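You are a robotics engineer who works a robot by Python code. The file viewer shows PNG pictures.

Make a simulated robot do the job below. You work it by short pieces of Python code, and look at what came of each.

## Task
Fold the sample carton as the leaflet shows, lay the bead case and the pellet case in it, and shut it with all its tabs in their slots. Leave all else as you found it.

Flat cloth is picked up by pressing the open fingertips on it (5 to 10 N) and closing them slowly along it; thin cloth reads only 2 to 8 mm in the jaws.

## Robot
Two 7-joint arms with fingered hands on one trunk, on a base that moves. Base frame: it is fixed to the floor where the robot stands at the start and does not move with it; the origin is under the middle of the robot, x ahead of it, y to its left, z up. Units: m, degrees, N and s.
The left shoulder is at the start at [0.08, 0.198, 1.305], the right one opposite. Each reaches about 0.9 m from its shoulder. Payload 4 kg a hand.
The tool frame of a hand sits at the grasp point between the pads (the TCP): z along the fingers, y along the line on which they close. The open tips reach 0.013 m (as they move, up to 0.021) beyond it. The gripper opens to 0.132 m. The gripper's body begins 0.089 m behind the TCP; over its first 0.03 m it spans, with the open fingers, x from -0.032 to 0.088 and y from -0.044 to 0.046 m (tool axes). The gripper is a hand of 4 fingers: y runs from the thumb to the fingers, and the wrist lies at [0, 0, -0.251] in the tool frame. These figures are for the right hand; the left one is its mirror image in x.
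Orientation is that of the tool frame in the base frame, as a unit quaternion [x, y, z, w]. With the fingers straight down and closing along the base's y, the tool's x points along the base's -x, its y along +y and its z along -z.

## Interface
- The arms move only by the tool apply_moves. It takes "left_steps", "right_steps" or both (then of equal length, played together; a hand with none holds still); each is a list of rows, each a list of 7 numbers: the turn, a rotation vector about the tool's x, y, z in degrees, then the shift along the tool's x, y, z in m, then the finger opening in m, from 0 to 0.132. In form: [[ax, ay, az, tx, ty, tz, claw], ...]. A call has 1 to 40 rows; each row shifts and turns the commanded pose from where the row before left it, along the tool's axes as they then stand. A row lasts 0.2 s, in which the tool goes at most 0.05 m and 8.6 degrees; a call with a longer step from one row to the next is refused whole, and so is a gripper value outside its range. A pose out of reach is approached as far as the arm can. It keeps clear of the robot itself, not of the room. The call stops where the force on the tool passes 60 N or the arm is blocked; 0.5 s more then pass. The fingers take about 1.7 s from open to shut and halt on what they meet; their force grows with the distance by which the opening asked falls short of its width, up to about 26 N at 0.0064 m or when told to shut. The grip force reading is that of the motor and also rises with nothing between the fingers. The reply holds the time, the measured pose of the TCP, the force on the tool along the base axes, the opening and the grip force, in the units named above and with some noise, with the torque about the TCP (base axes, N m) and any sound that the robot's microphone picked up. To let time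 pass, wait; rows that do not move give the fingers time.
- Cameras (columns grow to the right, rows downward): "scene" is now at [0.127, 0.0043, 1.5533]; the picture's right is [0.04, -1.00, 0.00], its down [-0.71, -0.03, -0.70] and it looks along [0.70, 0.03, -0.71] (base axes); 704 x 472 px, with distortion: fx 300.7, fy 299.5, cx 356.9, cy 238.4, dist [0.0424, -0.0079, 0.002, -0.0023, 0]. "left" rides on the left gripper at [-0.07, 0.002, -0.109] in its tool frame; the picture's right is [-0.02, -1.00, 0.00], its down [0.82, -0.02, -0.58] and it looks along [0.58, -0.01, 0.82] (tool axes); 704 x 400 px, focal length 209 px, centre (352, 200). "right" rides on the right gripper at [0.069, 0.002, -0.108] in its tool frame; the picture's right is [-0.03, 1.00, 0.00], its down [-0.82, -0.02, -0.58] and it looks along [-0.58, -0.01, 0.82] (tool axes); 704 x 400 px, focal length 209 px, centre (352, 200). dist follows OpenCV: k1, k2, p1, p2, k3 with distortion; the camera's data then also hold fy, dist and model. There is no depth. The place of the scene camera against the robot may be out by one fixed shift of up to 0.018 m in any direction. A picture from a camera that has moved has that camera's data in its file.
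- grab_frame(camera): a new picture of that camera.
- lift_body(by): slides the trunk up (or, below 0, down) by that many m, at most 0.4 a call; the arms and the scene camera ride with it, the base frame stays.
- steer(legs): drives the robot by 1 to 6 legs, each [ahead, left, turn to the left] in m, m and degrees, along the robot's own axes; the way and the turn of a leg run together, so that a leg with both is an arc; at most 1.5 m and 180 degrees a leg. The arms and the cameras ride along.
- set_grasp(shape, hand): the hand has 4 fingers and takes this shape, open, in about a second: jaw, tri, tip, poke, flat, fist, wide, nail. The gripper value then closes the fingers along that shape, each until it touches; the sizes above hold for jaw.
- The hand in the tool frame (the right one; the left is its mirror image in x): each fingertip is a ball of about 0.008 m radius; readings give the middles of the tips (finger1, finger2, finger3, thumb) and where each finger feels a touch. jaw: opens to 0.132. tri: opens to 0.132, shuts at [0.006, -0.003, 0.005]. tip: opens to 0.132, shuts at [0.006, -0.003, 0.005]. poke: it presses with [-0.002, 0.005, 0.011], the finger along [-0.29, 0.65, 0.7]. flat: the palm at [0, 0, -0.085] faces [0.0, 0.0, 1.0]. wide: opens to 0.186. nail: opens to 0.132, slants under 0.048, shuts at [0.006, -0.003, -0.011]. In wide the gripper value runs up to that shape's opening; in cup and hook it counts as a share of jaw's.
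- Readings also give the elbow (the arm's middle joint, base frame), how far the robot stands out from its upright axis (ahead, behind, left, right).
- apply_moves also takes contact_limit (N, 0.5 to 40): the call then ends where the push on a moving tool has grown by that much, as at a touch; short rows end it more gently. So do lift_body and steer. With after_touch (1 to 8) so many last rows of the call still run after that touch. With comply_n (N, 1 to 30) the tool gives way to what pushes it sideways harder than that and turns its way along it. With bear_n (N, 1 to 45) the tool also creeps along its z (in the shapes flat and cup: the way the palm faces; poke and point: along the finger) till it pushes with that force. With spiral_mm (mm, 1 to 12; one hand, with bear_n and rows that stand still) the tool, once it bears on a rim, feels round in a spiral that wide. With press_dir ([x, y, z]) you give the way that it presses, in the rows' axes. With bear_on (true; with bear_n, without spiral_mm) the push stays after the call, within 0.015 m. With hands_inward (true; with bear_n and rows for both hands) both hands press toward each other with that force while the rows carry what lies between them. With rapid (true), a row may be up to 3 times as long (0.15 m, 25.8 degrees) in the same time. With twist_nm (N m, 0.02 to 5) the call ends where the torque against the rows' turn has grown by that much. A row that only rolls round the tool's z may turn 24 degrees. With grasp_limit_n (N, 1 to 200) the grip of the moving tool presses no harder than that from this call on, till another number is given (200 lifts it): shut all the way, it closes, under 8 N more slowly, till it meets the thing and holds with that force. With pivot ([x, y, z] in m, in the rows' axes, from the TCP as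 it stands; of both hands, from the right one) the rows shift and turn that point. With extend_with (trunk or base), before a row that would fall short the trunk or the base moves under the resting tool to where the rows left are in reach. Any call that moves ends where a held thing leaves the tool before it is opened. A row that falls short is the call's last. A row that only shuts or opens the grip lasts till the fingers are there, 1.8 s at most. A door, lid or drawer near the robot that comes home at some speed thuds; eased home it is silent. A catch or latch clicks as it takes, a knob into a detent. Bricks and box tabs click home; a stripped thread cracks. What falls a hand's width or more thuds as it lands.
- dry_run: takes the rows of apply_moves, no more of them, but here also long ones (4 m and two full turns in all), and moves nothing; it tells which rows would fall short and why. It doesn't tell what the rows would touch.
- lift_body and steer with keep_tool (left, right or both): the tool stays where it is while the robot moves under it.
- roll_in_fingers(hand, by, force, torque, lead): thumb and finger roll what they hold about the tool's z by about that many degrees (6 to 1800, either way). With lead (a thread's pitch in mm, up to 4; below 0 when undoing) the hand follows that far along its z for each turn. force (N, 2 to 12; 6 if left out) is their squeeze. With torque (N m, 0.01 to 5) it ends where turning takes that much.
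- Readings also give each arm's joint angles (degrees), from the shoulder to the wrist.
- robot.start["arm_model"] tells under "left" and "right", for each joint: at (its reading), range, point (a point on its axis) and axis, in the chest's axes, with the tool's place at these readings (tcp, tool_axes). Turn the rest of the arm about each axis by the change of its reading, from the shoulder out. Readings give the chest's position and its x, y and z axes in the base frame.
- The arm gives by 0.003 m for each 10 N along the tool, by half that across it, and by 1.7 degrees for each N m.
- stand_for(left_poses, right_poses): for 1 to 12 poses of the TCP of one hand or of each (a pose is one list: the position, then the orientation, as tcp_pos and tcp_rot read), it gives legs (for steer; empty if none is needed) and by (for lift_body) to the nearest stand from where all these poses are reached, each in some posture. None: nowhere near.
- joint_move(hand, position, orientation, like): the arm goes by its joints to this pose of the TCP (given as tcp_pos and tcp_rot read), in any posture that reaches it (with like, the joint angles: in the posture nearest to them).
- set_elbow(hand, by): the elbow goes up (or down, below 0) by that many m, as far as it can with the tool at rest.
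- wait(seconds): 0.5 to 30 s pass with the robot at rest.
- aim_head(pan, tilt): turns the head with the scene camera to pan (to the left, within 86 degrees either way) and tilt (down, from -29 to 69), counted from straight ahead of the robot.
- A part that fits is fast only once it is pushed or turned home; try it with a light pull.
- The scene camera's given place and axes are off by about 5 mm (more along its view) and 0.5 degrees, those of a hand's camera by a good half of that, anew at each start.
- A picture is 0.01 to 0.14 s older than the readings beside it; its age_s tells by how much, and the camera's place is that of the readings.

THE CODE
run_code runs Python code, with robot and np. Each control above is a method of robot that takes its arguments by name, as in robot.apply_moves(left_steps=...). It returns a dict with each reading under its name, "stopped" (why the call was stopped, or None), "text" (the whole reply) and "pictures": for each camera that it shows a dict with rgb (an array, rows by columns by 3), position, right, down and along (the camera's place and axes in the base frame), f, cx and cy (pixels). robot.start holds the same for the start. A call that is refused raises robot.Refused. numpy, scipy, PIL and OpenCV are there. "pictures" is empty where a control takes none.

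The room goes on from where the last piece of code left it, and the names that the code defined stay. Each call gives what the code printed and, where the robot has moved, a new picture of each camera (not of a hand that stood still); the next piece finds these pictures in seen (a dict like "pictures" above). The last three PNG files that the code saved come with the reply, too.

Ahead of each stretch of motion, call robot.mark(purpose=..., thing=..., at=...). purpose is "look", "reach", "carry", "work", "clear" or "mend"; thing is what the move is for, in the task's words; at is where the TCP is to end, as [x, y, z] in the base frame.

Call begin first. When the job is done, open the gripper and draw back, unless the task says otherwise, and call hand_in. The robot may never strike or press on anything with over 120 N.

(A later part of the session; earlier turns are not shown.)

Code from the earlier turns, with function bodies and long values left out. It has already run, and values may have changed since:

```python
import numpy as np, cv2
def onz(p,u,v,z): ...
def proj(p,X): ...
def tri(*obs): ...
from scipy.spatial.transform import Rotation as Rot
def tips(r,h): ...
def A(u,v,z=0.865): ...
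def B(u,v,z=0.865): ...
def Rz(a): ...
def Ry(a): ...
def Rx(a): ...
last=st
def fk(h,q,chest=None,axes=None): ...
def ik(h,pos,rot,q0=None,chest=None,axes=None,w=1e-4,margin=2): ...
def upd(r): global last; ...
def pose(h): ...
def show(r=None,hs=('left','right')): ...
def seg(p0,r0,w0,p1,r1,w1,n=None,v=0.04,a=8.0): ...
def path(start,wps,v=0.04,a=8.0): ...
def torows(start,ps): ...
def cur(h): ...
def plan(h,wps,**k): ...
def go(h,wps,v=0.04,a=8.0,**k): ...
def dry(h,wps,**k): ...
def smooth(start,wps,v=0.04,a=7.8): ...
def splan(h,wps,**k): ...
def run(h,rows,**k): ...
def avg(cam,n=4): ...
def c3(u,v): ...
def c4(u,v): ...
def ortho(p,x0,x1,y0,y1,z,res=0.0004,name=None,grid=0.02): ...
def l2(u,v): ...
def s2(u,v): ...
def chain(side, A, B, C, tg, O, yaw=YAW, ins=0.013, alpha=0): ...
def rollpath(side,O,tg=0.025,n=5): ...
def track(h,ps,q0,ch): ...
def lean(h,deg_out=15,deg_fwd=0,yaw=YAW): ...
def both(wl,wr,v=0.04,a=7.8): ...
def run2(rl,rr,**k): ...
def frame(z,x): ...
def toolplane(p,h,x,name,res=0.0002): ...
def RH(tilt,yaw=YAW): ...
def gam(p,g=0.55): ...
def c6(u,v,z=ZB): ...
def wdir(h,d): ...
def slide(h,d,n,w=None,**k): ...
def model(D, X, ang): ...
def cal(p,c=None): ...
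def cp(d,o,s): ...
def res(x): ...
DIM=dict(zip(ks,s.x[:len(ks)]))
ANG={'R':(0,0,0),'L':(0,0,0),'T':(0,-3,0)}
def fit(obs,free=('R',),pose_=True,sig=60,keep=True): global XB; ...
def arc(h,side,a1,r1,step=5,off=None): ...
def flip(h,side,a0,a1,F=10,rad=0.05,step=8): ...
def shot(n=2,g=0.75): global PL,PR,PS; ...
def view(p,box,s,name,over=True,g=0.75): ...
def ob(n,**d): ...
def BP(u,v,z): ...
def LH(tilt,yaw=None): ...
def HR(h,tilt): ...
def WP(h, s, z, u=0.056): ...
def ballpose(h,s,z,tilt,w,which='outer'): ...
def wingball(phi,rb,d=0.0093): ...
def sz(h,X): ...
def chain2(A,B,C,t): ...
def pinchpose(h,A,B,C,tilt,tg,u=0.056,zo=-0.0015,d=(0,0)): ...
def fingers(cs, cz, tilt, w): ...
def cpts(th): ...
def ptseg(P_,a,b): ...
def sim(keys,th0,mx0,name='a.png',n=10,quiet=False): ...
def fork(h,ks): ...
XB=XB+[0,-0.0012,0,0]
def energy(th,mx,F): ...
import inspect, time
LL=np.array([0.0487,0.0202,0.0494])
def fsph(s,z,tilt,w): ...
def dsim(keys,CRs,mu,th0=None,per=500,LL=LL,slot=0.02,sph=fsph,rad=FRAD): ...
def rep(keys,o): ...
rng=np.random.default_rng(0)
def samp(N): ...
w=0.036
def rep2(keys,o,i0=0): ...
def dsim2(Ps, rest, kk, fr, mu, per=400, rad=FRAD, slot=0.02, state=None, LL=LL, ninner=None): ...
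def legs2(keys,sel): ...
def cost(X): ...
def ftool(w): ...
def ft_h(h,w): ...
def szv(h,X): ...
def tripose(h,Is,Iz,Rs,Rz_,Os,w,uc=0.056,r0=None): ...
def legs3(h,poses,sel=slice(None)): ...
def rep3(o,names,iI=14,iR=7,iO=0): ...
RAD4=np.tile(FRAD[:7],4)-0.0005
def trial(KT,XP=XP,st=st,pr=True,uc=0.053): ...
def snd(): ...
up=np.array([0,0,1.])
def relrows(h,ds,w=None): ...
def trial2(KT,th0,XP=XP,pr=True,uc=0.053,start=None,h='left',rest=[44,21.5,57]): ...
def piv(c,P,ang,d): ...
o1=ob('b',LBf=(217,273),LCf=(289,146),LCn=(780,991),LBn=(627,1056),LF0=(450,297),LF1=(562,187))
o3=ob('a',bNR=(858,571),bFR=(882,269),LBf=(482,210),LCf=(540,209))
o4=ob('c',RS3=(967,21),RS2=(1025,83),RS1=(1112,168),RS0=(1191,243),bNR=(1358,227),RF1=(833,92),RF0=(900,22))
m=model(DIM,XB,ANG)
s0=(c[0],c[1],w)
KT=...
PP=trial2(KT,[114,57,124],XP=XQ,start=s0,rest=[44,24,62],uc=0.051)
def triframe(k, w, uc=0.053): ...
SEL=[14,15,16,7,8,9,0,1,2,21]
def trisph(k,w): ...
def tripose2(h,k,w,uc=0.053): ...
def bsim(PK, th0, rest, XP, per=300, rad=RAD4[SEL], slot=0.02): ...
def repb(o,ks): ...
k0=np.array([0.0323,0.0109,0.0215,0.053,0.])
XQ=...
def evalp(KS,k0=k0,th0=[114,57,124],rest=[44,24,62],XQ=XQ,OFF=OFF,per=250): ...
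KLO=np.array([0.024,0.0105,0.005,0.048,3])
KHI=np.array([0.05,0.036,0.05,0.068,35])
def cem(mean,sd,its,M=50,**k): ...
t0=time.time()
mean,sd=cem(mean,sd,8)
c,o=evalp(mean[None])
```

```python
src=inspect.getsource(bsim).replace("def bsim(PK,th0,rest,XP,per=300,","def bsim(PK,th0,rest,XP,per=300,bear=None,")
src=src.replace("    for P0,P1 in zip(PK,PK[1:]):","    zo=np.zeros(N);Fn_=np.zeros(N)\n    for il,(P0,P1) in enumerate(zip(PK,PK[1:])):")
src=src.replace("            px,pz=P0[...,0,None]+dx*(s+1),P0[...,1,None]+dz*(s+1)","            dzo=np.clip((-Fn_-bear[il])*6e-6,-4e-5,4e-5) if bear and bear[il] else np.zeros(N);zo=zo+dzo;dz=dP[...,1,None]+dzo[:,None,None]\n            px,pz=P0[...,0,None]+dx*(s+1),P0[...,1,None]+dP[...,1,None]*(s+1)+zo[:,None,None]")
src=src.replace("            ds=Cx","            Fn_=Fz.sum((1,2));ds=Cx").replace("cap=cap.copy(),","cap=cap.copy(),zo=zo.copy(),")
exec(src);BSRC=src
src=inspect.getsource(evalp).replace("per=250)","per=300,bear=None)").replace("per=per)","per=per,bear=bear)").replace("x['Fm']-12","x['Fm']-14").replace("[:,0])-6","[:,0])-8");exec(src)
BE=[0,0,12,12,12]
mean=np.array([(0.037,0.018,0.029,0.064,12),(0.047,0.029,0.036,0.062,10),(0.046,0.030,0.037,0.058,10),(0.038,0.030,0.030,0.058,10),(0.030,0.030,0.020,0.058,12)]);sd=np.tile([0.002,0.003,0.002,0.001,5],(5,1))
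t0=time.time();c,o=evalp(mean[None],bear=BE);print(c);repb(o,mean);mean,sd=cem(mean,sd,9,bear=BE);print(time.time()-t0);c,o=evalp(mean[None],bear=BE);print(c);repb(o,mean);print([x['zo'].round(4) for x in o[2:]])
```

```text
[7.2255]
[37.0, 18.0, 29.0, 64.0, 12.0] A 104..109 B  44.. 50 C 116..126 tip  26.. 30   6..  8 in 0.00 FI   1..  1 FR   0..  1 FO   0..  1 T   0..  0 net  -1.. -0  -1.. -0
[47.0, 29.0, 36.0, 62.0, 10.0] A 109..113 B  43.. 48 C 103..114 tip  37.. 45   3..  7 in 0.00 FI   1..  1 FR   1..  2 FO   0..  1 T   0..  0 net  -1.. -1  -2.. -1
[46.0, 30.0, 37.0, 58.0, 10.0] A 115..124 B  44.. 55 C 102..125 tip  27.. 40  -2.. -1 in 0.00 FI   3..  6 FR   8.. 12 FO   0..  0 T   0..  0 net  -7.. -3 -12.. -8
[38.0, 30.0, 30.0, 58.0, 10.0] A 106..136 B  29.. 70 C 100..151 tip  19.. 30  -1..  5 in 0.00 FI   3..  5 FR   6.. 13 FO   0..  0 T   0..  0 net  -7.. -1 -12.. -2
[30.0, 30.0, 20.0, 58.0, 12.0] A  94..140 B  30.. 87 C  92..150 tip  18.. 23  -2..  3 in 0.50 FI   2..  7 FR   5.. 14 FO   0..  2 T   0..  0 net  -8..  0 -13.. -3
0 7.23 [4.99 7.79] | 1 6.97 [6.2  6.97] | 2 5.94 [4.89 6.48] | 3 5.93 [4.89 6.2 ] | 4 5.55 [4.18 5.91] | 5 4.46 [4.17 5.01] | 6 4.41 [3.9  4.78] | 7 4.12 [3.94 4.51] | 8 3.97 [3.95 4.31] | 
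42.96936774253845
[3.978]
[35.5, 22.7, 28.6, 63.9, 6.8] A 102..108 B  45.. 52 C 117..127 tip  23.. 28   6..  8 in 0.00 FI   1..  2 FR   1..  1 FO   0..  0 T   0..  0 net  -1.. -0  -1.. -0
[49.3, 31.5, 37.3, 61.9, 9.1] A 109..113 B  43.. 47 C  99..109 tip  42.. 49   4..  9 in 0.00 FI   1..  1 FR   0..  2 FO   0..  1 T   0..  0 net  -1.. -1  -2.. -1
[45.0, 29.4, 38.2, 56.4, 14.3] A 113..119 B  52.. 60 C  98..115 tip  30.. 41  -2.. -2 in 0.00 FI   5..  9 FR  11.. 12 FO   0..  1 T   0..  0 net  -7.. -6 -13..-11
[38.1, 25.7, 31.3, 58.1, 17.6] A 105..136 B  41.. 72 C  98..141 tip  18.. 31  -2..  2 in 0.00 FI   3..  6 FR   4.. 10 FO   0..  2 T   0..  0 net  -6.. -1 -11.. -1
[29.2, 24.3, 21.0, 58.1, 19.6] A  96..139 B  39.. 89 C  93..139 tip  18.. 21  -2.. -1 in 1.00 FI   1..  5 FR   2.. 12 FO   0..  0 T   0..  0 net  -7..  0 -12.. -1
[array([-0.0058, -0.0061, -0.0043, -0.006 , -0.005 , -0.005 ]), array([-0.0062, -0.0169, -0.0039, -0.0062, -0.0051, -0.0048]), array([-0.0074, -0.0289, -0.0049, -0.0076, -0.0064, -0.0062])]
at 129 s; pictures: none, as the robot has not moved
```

```python
def tripose3(h,k,w,uR=0.076):
    D=w+0.016;du=np.sqrt(D*D+0.036**2-(k[2]-k[0])**2-(k[3]-k[1])**2);return tripose2(h,k,w,uc=uR-du/2)
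KS=np.array([(0.0355,0.020,0.0286,0.064,8),(0.047,0.029,0.0373,0.062,10),(0.045,0.029,0.0385,0.055,12),(0.0385,0.027,0.031,0.053,15),(0.033,0.025,0.025,0.053,17),(0.029,0.024,0.020,0.053,18)])
c,o=evalp(KS[None]);print(c);repb(o,KS)
PP=[tripose3('left',k,w) for k in KS]
for p in PP: print(p[0].round(3),'wrist',(p[0]+p[1].apply([0,0,-0.251])).round(3),szv('left',p[0]+p[1].apply(ftool(w)[[7,0,14,21]])).round(3).tolist())
rows=splan('left',PP,v=0.006,a=4);print(len(rows));print(robot.dry_run(left_steps=rows)['text'][:300])
```

```text
[7.5613]
[35.5, 20.0, 28.6, 64.0, 8.0] A 103..108 B  46.. 51 C 117..126 tip  24.. 28   6..  8 in 0.00 FI   1..  2 FR   1..  1 FO   0..  1 T   0..  0 net  -1.. -0  -1.. -0
[47.0, 29.0, 37.3, 62.0, 10.0] A 107..113 B  43.. 47 C 105..114 tip  37.. 45   3..  8 in 0.00 FI   1..  1 FR   0..  2 FO   0..  1 T   0..  0 net  -1.. -0  -2.. -1
[45.0, 29.0, 38.5, 55.0, 12.0] A 109..115 B  52.. 59 C 100..114 tip  31.. 41  -0..  2 in 0.00 FI   1..  4 FR   7.. 10 FO   0..  6 T   0..  0 net  -5.. -4 -10.. -6
[38.5, 27.0, 31.0, 53.0, 15.0] A 104..112 B  65.. 72 C  96..117 tip  18.. 32  -1..  1 in 0.00 FI   4..  6 FR   7.. 12 FO   0..  2 T   0..  0 net  -7.. -5 -14.. -7
[33.0, 25.0, 25.0, 53.0, 17.0] A  98..109 B  67.. 82 C  96..123 tip  12.. 25  -1..  4 in 0.17 FI   2..  5 FR   8.. 13 FO   0..  2 T   0..  0 net  -7.. -4 -14.. -7
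[29.0, 24.0, 20.0, 53.0, 18.0] A  92..111 B  57.. 90 C  92..137 tip   9.. 19  -2..  9 in 0.83 FI   3..  4 FR   7.. 11 FO   0..  1 T   0..  0 net  -5.. -3 -11.. -7
[0.557 0.208 0.907] wrist [0.384 0.184 1.087] [[0.029, 0.064, 0.076], [0.002, 0.05, 0.056], [0.036, 0.02, 0.031], [0.062, 0.034, 0.051]]
[0.553 0.198 0.911] wrist [0.426 0.162 1.125] [[0.037, 0.062, 0.076], [0.012, 0.053, 0.052], [0.047, 0.029, 0.023], [0.073, 0.038, 0.047]]
[0.552 0.198 0.908] wrist [0.452 0.152 1.134] [[0.039, 0.055, 0.076], [0.012, 0.051, 0.052], [0.045, 0.029, 0.019], [0.072, 0.033, 0.043]]
[0.552 0.205 0.906] wrist [0.455 0.146 1.13 ] [[0.031, 0.053, 0.076], [0.005, 0.05, 0.051], [0.039, 0.027, 0.019], [0.064, 0.03, 0.044]]
[0.553 0.211 0.905] wrist [0.45  0.144 1.124] [[0.025, 0.053, 0.076], [-0.0, 0.05, 0.051], [0.033, 0.025, 0.02], [0.058, 0.028, 0.045]]
[0.554 0.215 0.904] wrist [0.448 0.144 1.121] [[0.02, 0.053, 0.076], [-0.005, 0.05, 0.05], [0.029, 0.024, 0.021], [0.054, 0.027, 0.046]]
11
every row is in reach
left fingertips at the last pose, as now bent (base frame): [[0.584, 0.22, 0.91], [0.561, 0.247, 0.908], [0.529, 0.216, 0.881], [0.554, 0.188, 0.885]]
at 129 s; pictures: scene
```

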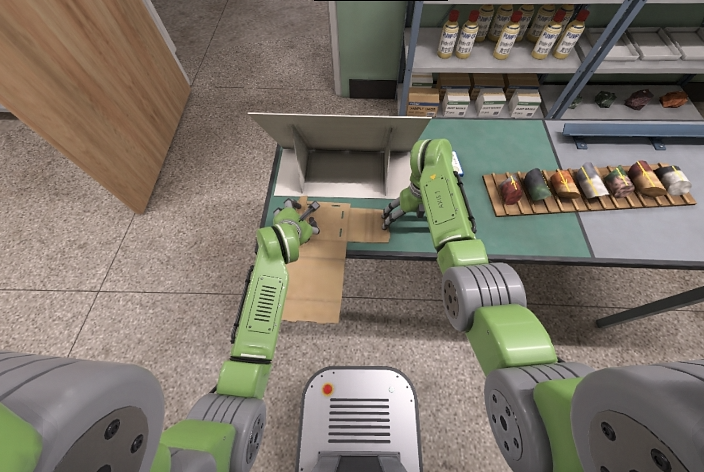

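```python
robot.mark(purpose='mend',thing='sample carton',at=[float(x) for x in PP[2][0]])
p1=(PP[0][0]+up*0.004-np.array([0.001,0.001,0]),PP[0][1],w)
run('left',splan('left',[p1],v=0.005,a=4));print(szv('left',tips(last,'left')).round(4),last['left_ft_force'])
run('left',splan('left',PP[1:3],v=0.004,a=4));show();print(szv('left',tips(last,'left')).round(4))
shot(2);view(PS,(240,170,400,290),8,'a.png',over=False);view(PL,(232,60,472,340),4,'b.png',over=False)
```

```text
[[0.0286 0.0659 0.0777]
 [0.0015 0.0519 0.0563]
 [0.0355 0.0216 0.0315]
 [0.0629 0.0358 0.0519]] [-0.5, -0.9, 0.5]
t 132.1 stopped None base [0.004, 0.0471, -0.0] chest [0.005, 0.0455, 1.3996]
left pos [0.5529, 0.1981, 0.9123] x [-0.62  0.78 -0.12] z [ 0.41  0.19 -0.89] F [-0.9, -0.6, 10.6] w 0.0379 gf 0.0 q [-14.1, -9.9, 33.3, 81.0, 132.7, 100.2, -157.9]
right pos [0.5599, -0.0953, 0.8733] x [ 1. -0.  0.] z [ 0.    0.02 -1.  ] F [1.4, 0.2, 14.6] w 0.1321 gf 0.1 q [-6.3, 6.0, 45.3, 39.6, 145.2, 110.3, -119.3]
left_touch: [[-0.0189, 0.0281, 0.0136], -, [0.0225, -0.0213, 0.0074], -]
right_still pressing with: 14
right_touch: [[0.0176, 0.0743, 0.0119], [-0.0188, 0.0741, 0.0116], [-0.0193, -0.0743, 0.0114], [0.0182, -0.0738, 0.0108]]
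left joints allow a turn about the tool's z of: [10.0, -330.0]
stops so far: 1
[[0.0373 0.0609 0.0777]
 [0.0119 0.0555 0.0528]
 [0.0442 0.0331 0.0212]
 [0.0725 0.0376 0.045 ]]
at 132 s; pictures: scene, left, a.png, b.png
```

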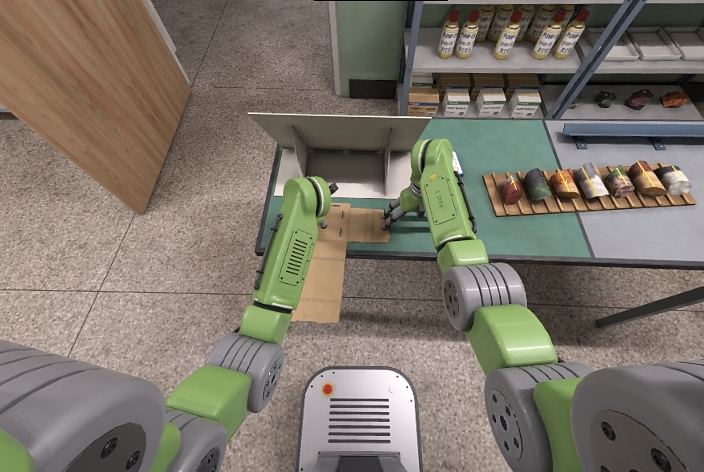

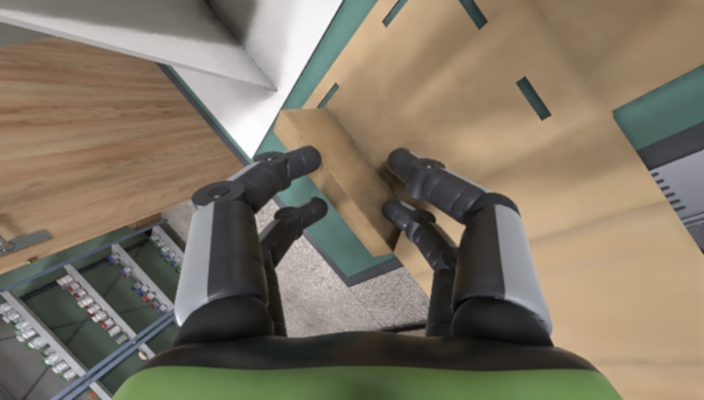

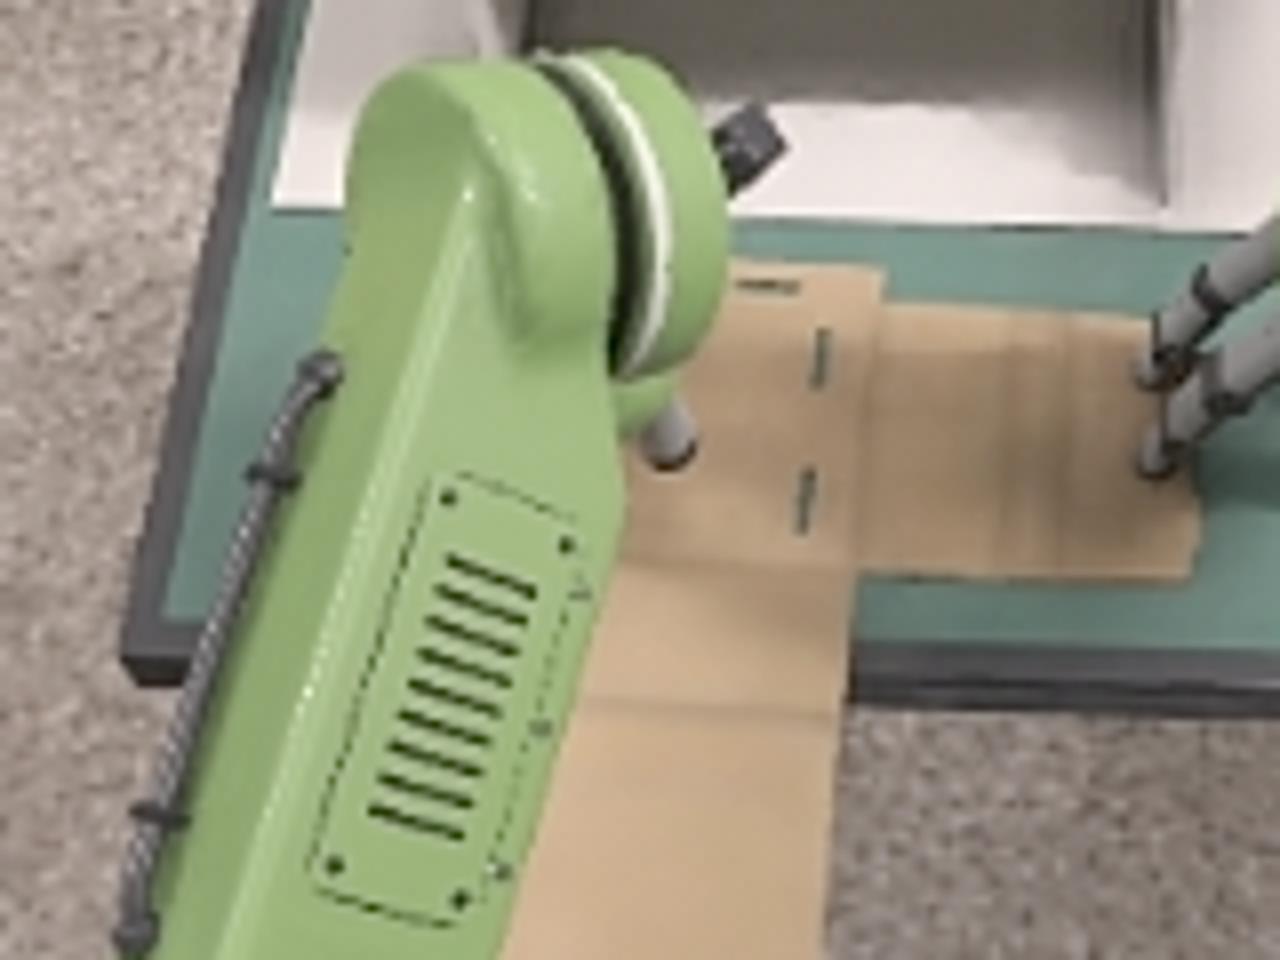

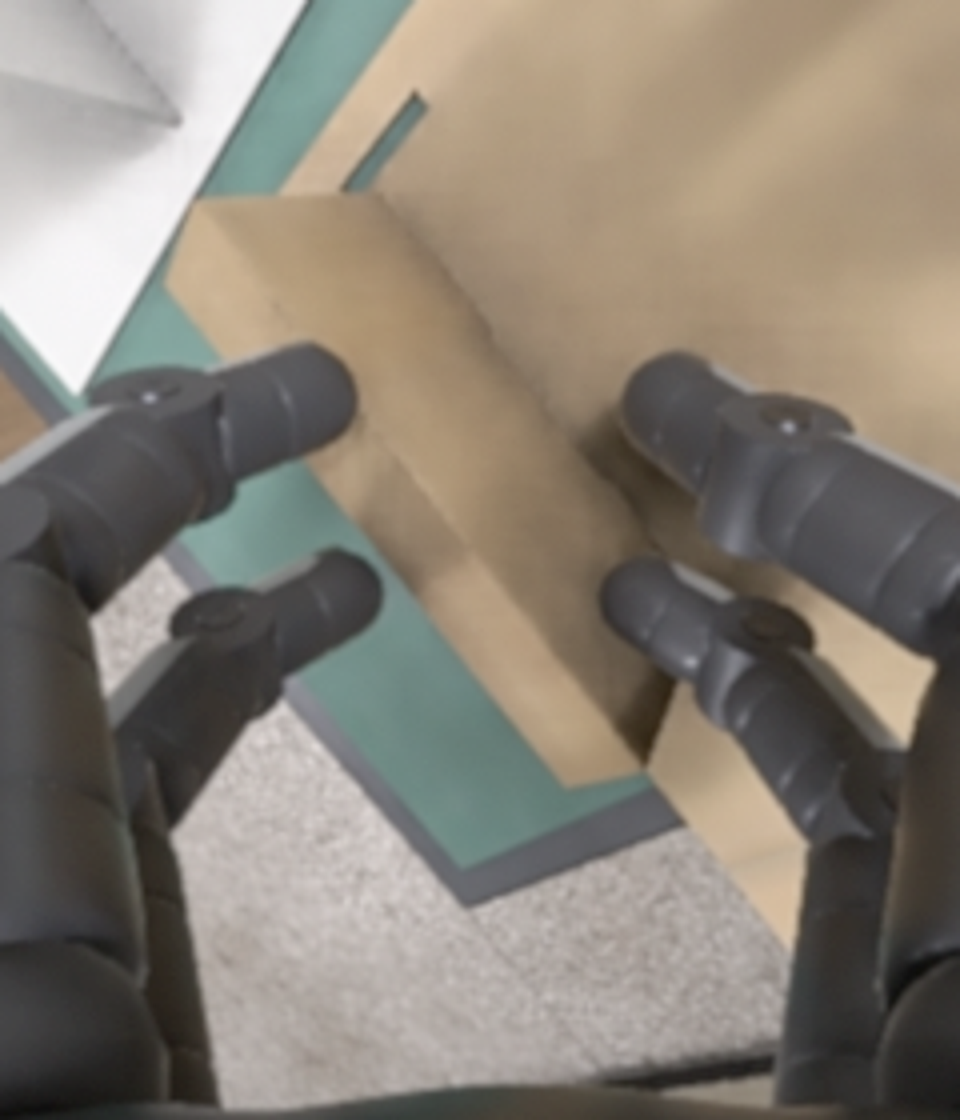

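```python
view(PL,(0,0,704,400),2,'c.png',over=False)
o1=ob('b',LBf=(164,280),LCf=(196,200),LDf=(383,193),LCn=(645,768),LBn=(567,787),LF1=(421,97))
o3=ob('a',bNR=(858,571),bFR=(882,269))
o4=ob('c',RS2=(964,54),RS1=(1041,157),RS0=(1094,236),bNR=(1225,221),RF1=(771,49))
X_,an=fit([o1,o3,o4],free=('L',))
m=model(DIM,XB,ANG);print({k:sz('left',m[k]).round(4) for k in ['LBf','LCf','LT3']});print(szv('left',tips(last,'left')).round(4))
view(PL,(232,60,472,340),4,'b.png')
print(last['text'][:500])
```

```text
pose [ 0.499   0.0871 -3.2838  0.8622] {'L': array([112.1,  55.9,  99.9])} rms 0.9
{'LBf': array([0.0183, 0.0458, 0.1126]), 'LCf': array([0.0381, 0.05  , 0.1126]), 'LT3': array([0.0399, 0.0006, 0.0965])}
[[0.0388 0.0609 0.0785]
 [0.0133 0.0555 0.0536]
 [0.0455 0.0331 0.022 ]
 [0.0739 0.0376 0.0458]]
t: 132.1
left_tcp_pos: [0.5529, 0.1981, 0.9123]
left_tcp_rot: [0.41, 0.882, 0.176, 0.15]
left_ft_force: [-0.9, -0.6, 10.6]
left_wrist_torque: [-0.02, -0.48, 0.17]
left_grip_width: 0.0379
left_grasp_force: 0.0
left_shape: jaw
left_fingertips: [[-0.0177, 0.0277, 0.0045], [0.0183, 0.0258, 0.0048], [0.0181, -0.0246, 0.0054], [-0.0192, -0.0257, 0.0049]]
left_touch: [[-0.0189, 0.0281, 0.0136], -, [0.0225, -0.0213, 0.0074], -]
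left_joint angles: [-14.1, -9.9, 33.3, 81.0, 132.7, 100.2, -157.9]
left_elbo
at 132 s; pictures: c.png, b.png
```

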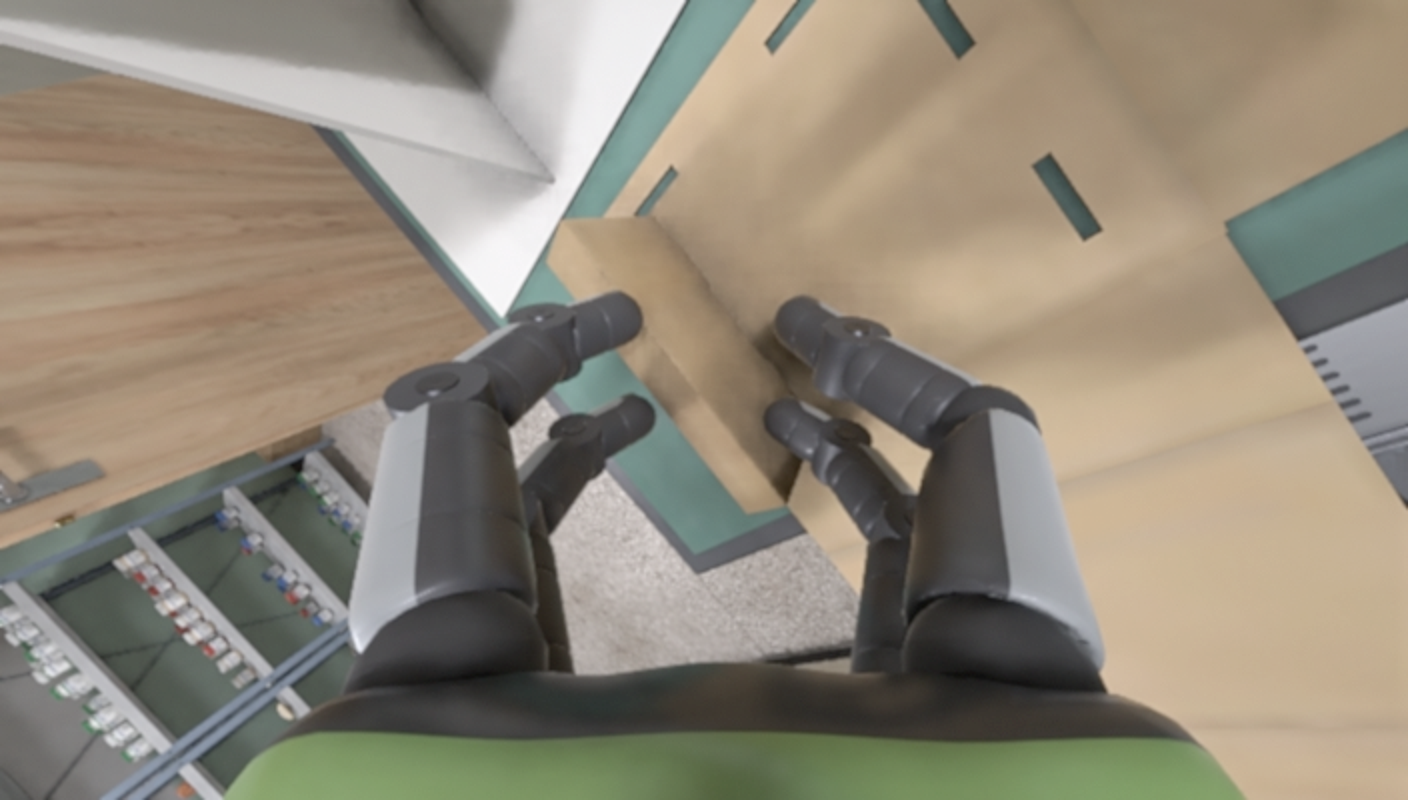

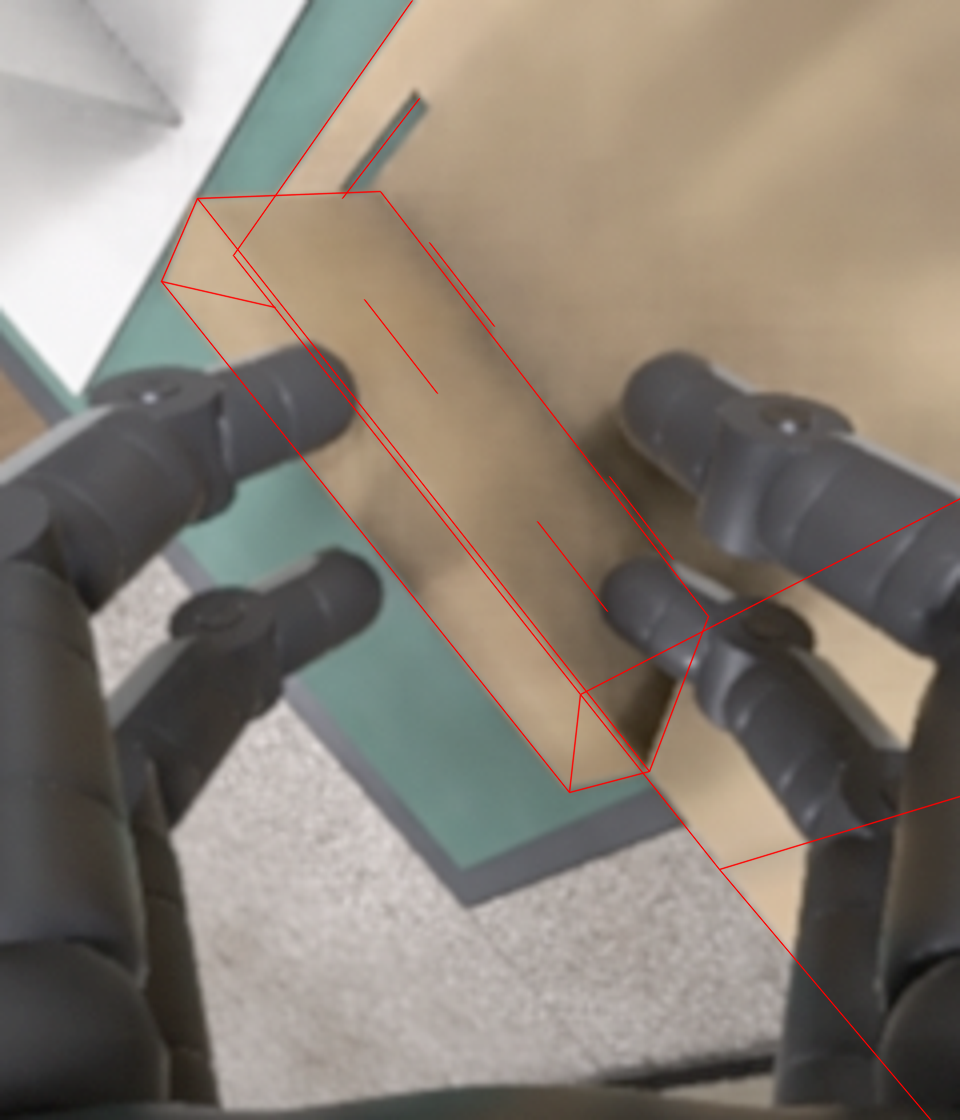

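```python
XB[:3]=[0.499,0.0868,-3.3];out=Rz(XB[2]).apply([0,1,0]);U=Rz(XB[2]).apply([1,0,0])
c=cur('left');Rb=tips(last,'left')[0];Pc=Rb-up*0.009
def piv2(c,P,rv,d): q=Rot.from_rotvec(np.radians(rv));return (P+q.apply(c[0]-P)+d,q*c[1],w)
t1=piv2(c,Pc,-out*7,out*0.007+up*0.0005);t2=piv2(c,Pc,-out*10,out*0.014)
for t in(t1,t2): print(szv('left',t[0]+t[1].apply(np.array(last['left_fingertips']))).round(4).tolist())
rows=splan('left',[t1,t2],v=0.0015,a=1.5);print(len(rows))
d=robot.dry_run(left_steps=rows)['text'];print(d[:100])
if d.startswith('every'):
    robot.mark(purpose='work',thing='sample carton',at=[float(x) for x in t2[0]])
    run('left',rows);show();print(szv('left',tips(last,'left')).round(4));snd()
    shot(2);view(PL,(232,60,472,340),4,'b.png',over=False)
```

```text
[[0.0314, 0.0614, 0.0774], [0.0059, 0.0529, 0.0533], [0.0382, 0.0269, 0.0247], [0.0666, 0.0342, 0.0477]]
[[0.0244, 0.0608, 0.0769], [-0.0011, 0.0511, 0.0533], [0.0312, 0.0236, 0.0261], [0.0596, 0.0321, 0.0487]]
11
every row is in reach
left fingertips at the last pose, as now bent (base frame): [[0.583, 0.216, 0.
t 134.8 stopped None base [0.004, 0.0471, -0.0] chest [0.0052, 0.0451, 1.3996]
left pos [0.5542, 0.2105, 0.9074] x [-0.59  0.78 -0.22] z [ 0.55  0.18 -0.82] F [0.2, -4.2, 11.7] w 0.0378 gf 0.0 q [-13.0, -15.1, 29.8, 87.4, 137.3, 85.3, -149.9]
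right pos [0.5598, -0.0951, 0.873] x [ 1.   -0.    0.01] z [ 0.01  0.01 -1.  ] F [0.2, 1.4, 14.5] w 0.1318 gf 0.0 q [-6.4, 5.8, 45.3, 39.7, 145.2, 110.2, -119.2]
left_touch: [[-0.0147, 0.0266, 0.0138], [0.0156, 0.0211, 0.0077], [0.0229, -0.022, 0.007], -]
right_still pressing with: 14
right_touch: [[0.0173, 0.0742, 0.0121], [-0.0182, 0.0737, 0.0119], [-0.0192, -0.074, 0.0103], [0.018, -0.0748, 0.0105]]
left joints allow a turn about the tool's z of: [20.0, -320.0]
stops so far: 1
[[0.0266 0.0597 0.0778]
 [0.0005 0.052  0.0545]
 [0.0335 0.0237 0.0251]
 [0.0611 0.0326 0.0482]]
[]
at 135 s; pictures: scene, left, b.png
```

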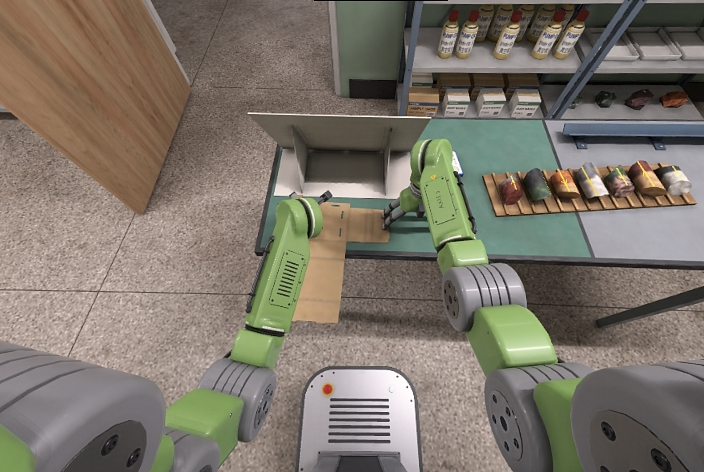

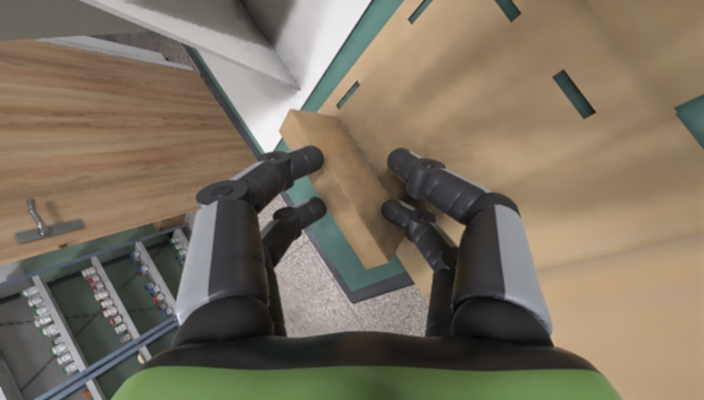

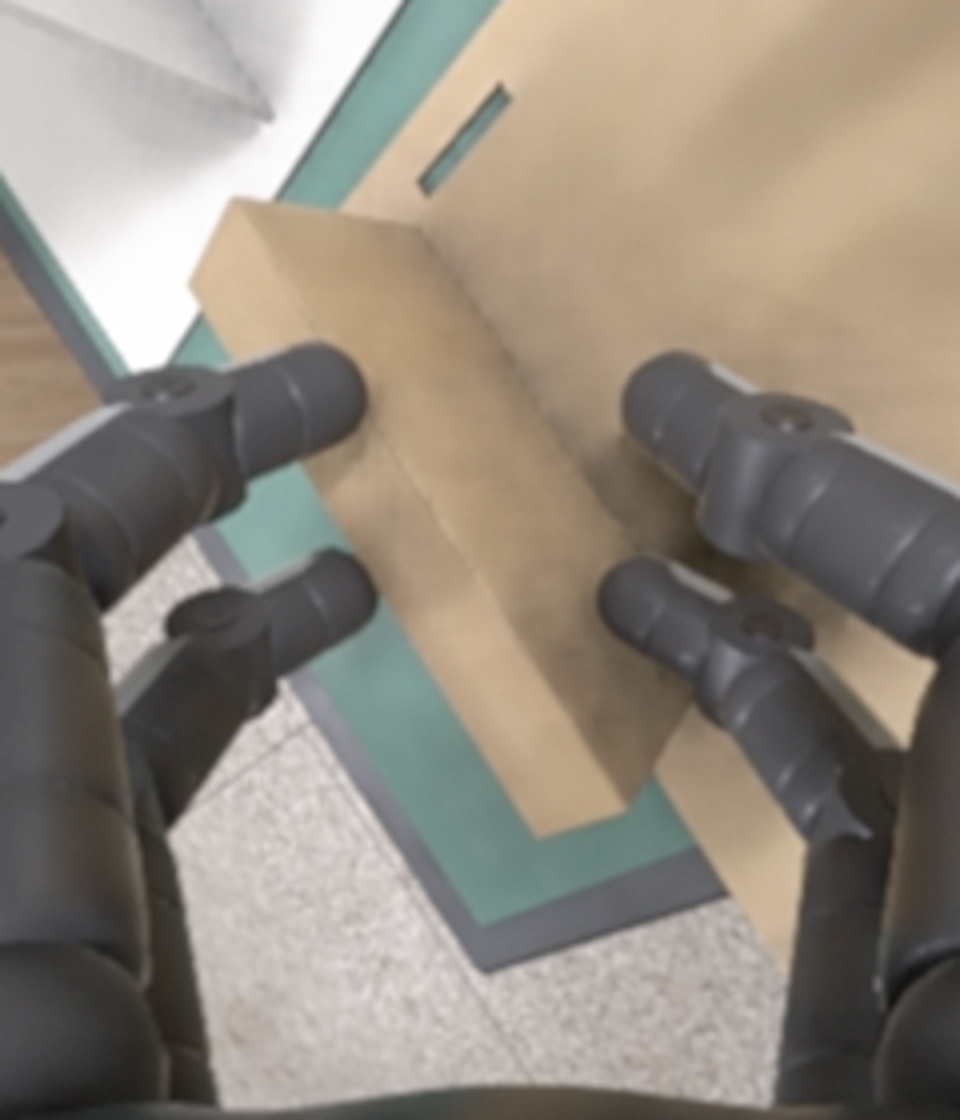

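```python
p0=cur('left')[0]
robot.mark(purpose='work',thing='sample carton',at=[float(x) for x in p0+out*0.007])
slide('left',out*0.007,7);show();print(szv('left',tips(last,'left')).round(4));snd()
shot(2);view(PL,(232,60,472,340),4,'b.png',over=False)
```

```text
t 136.7 stopped None base [0.004, 0.047, -0.0] chest [0.0054, 0.045, 1.3995]
left pos [0.5552, 0.2158, 0.9073] x [-0.59  0.78 -0.23] z [ 0.55  0.18 -0.81] F [1.1, -5.3, 9.3] w 0.0365 gf 0.3 q [-11.9, -15.4, 29.7, 87.7, 138.1, 84.2, -150.3]
right pos [0.5599, -0.095, 0.8729] x [ 1. -0.  0.] z [ 0.    0.01 -1.  ] F [1.7, 2.2, 14.4] w 0.1314 gf 0.0 q [-6.4, 5.9, 45.3, 39.6, 145.1, 110.3, -119.2]
left_touch: [[-0.0135, 0.0236, 0.0134], [0.0137, 0.0198, 0.0058], [0.0231, -0.0225, 0.0066], -]
right_still pressing with: 14
right_touch: [[0.0176, 0.0746, 0.0118], [-0.0182, 0.0742, 0.0124], [-0.0191, -0.0756, 0.0111], [0.0179, -0.0747, 0.0114]]
left joints allow a turn about the tool's z of: [20.0, -320.0]
heard: click, click
stops so far: 1
[[ 0.024   0.0585  0.076 ]
 [-0.0036  0.0505  0.0536]
 [ 0.0287  0.0232  0.0251]
 [ 0.0558  0.0326  0.0491]]
['heard: click, click']
at 137 s; pictures: scene, left, b.png
```

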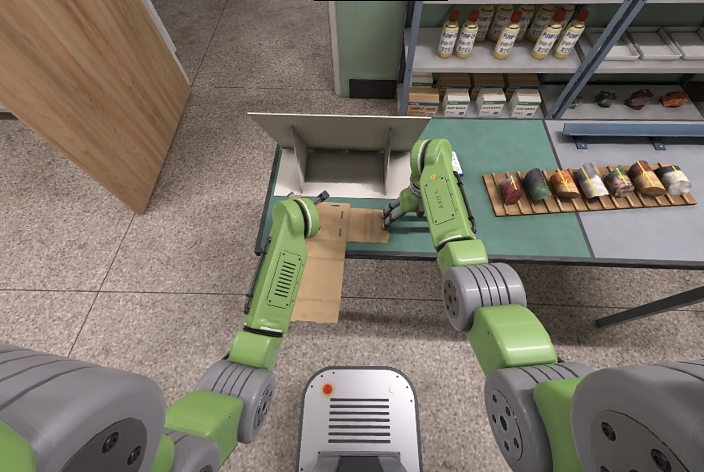

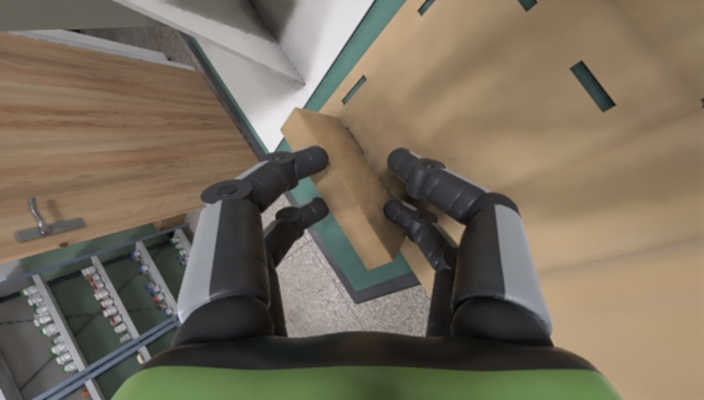

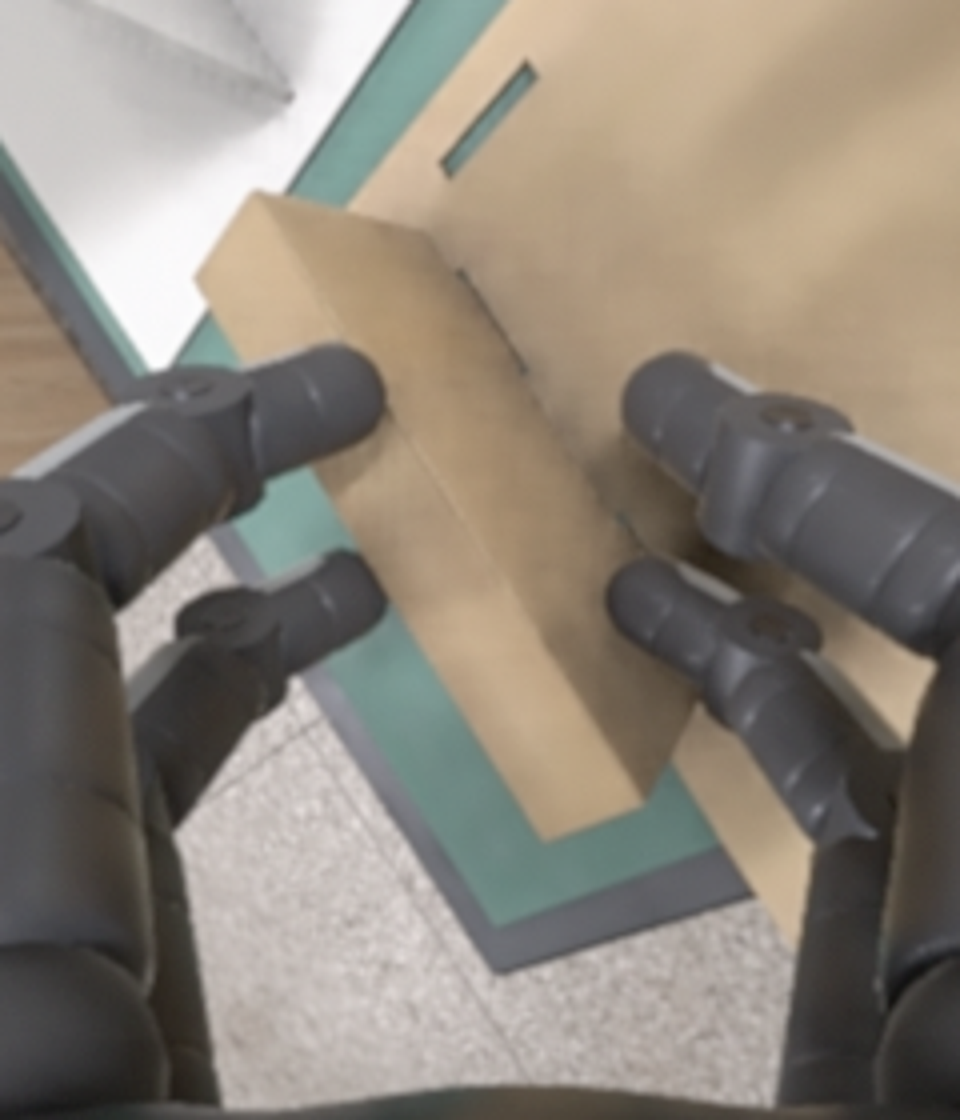

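```python
ANG['L']=(90,90,90)
w_=0.07
hk=ballpose('right',-0.137,0.0105,-19,w_,'outer')
c=cur('right');mid=(c[0]+np.array([0,0.02,0.022]),RH(-6,XB[2]),0.11)
cl=cur('left');wl=[(cl[0]-out*0.003+up*0.0015,cl[1],w)]
rr=splan('right',[mid,(hk[0]+[0,-0.008,0.008],hk[1],w_),hk],v=0.016,a=4);rr+=[[0,0,0,0,0,0,w_]]
rl=relrows('left',[(-out*0.003+up*0.0015)/2]*2)+[[0,0,0,0,0,0,w]]*(len(rr)-2)
print(len(rr),hk[0]);d=robot.dry_run(left_steps=rl,right_steps=rr)['text'];print(d[:400])
if d.startswith('every'):
    robot.mark(purpose='reach',thing='sample carton',at=[float(x) for x in hk[0]])
    run2(rl,rr);show();print(szv('right',tips(last,'right')).round(4),szv('left',tips(last,'left')).round(4))
    shot(2);view(PR,(0,0,704,400),2,'a.png');view(PL,(0,0,704,400),2,'b.png')
```

```text
8 [ 0.5493 -0.0142  0.8907]
every row is in reach
left fingertips at the last pose, as now bent (base frame): [[0.581, 0.217, 0.915], [0.56, 0.246, 0.908], [0.529, 0.215, 0.88], [0.552, 0.187, 0.889]]
right fingertips at the last pose, as now bent (base frame): [[0.56, -0.086, 0.854], [0.525, -0.084, 0.854], [0.533, 0.057, 0.9], [0.569, 0.056, 0.9]]
t 138.8 stopped None base [0.004, 0.0471, -0.0] chest [0.0072, 0.0458, 1.4006]
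left pos [0.5549, 0.2159, 0.9073] x [-0.58  0.78 -0.23] z [ 0.55  0.18 -0.82] F [1.6, -2.5, 6.2] w 0.037 gf 0.0 q [-12.3, -15.5, 29.8, 87.6, 137.8, 84.6, -150.3]
right pos [0.5472, -0.0125, 0.8851] x [ 1.   -0.05 -0.01] z [ 0.01  0.31 -0.95] F [-0.5, 3.4, 8.1] w 0.0671 gf 0.0 q [-7.5, 2.6, 44.6, 45.7, 162.5, 109.3, -114.2]
left_touch: [[-0.0141, 0.0233, 0.0146], [0.0142, 0.0216, 0.0067], [0.0228, -0.0198, 0.0055], -]
right_touch: [[0.0199, 0.0394, 0.0139], [-0.017, 0.0402, 0.0139], -, -]
left joints allow a turn about the tool's z of: [20.0, -320.0]
right joints allow a turn about the tool's z of: [280.0, -60.0]
stops so far: 1
[[-0.1313  0.0077  0.0717]
 [-0.1321  0.0079  0.0353]
 [-0.055   0.0313  0.0353]
 [-0.0537  0.032   0.0711]] [[ 0.0229  0.0592  0.0757]
 [-0.0057  0.0517  0.0544]
 [ 0.0272  0.024   0.0253]
 [ 0.0557  0.0325  0.0487]]
at 139 s; pictures: scene, right, a.png, b.png
```

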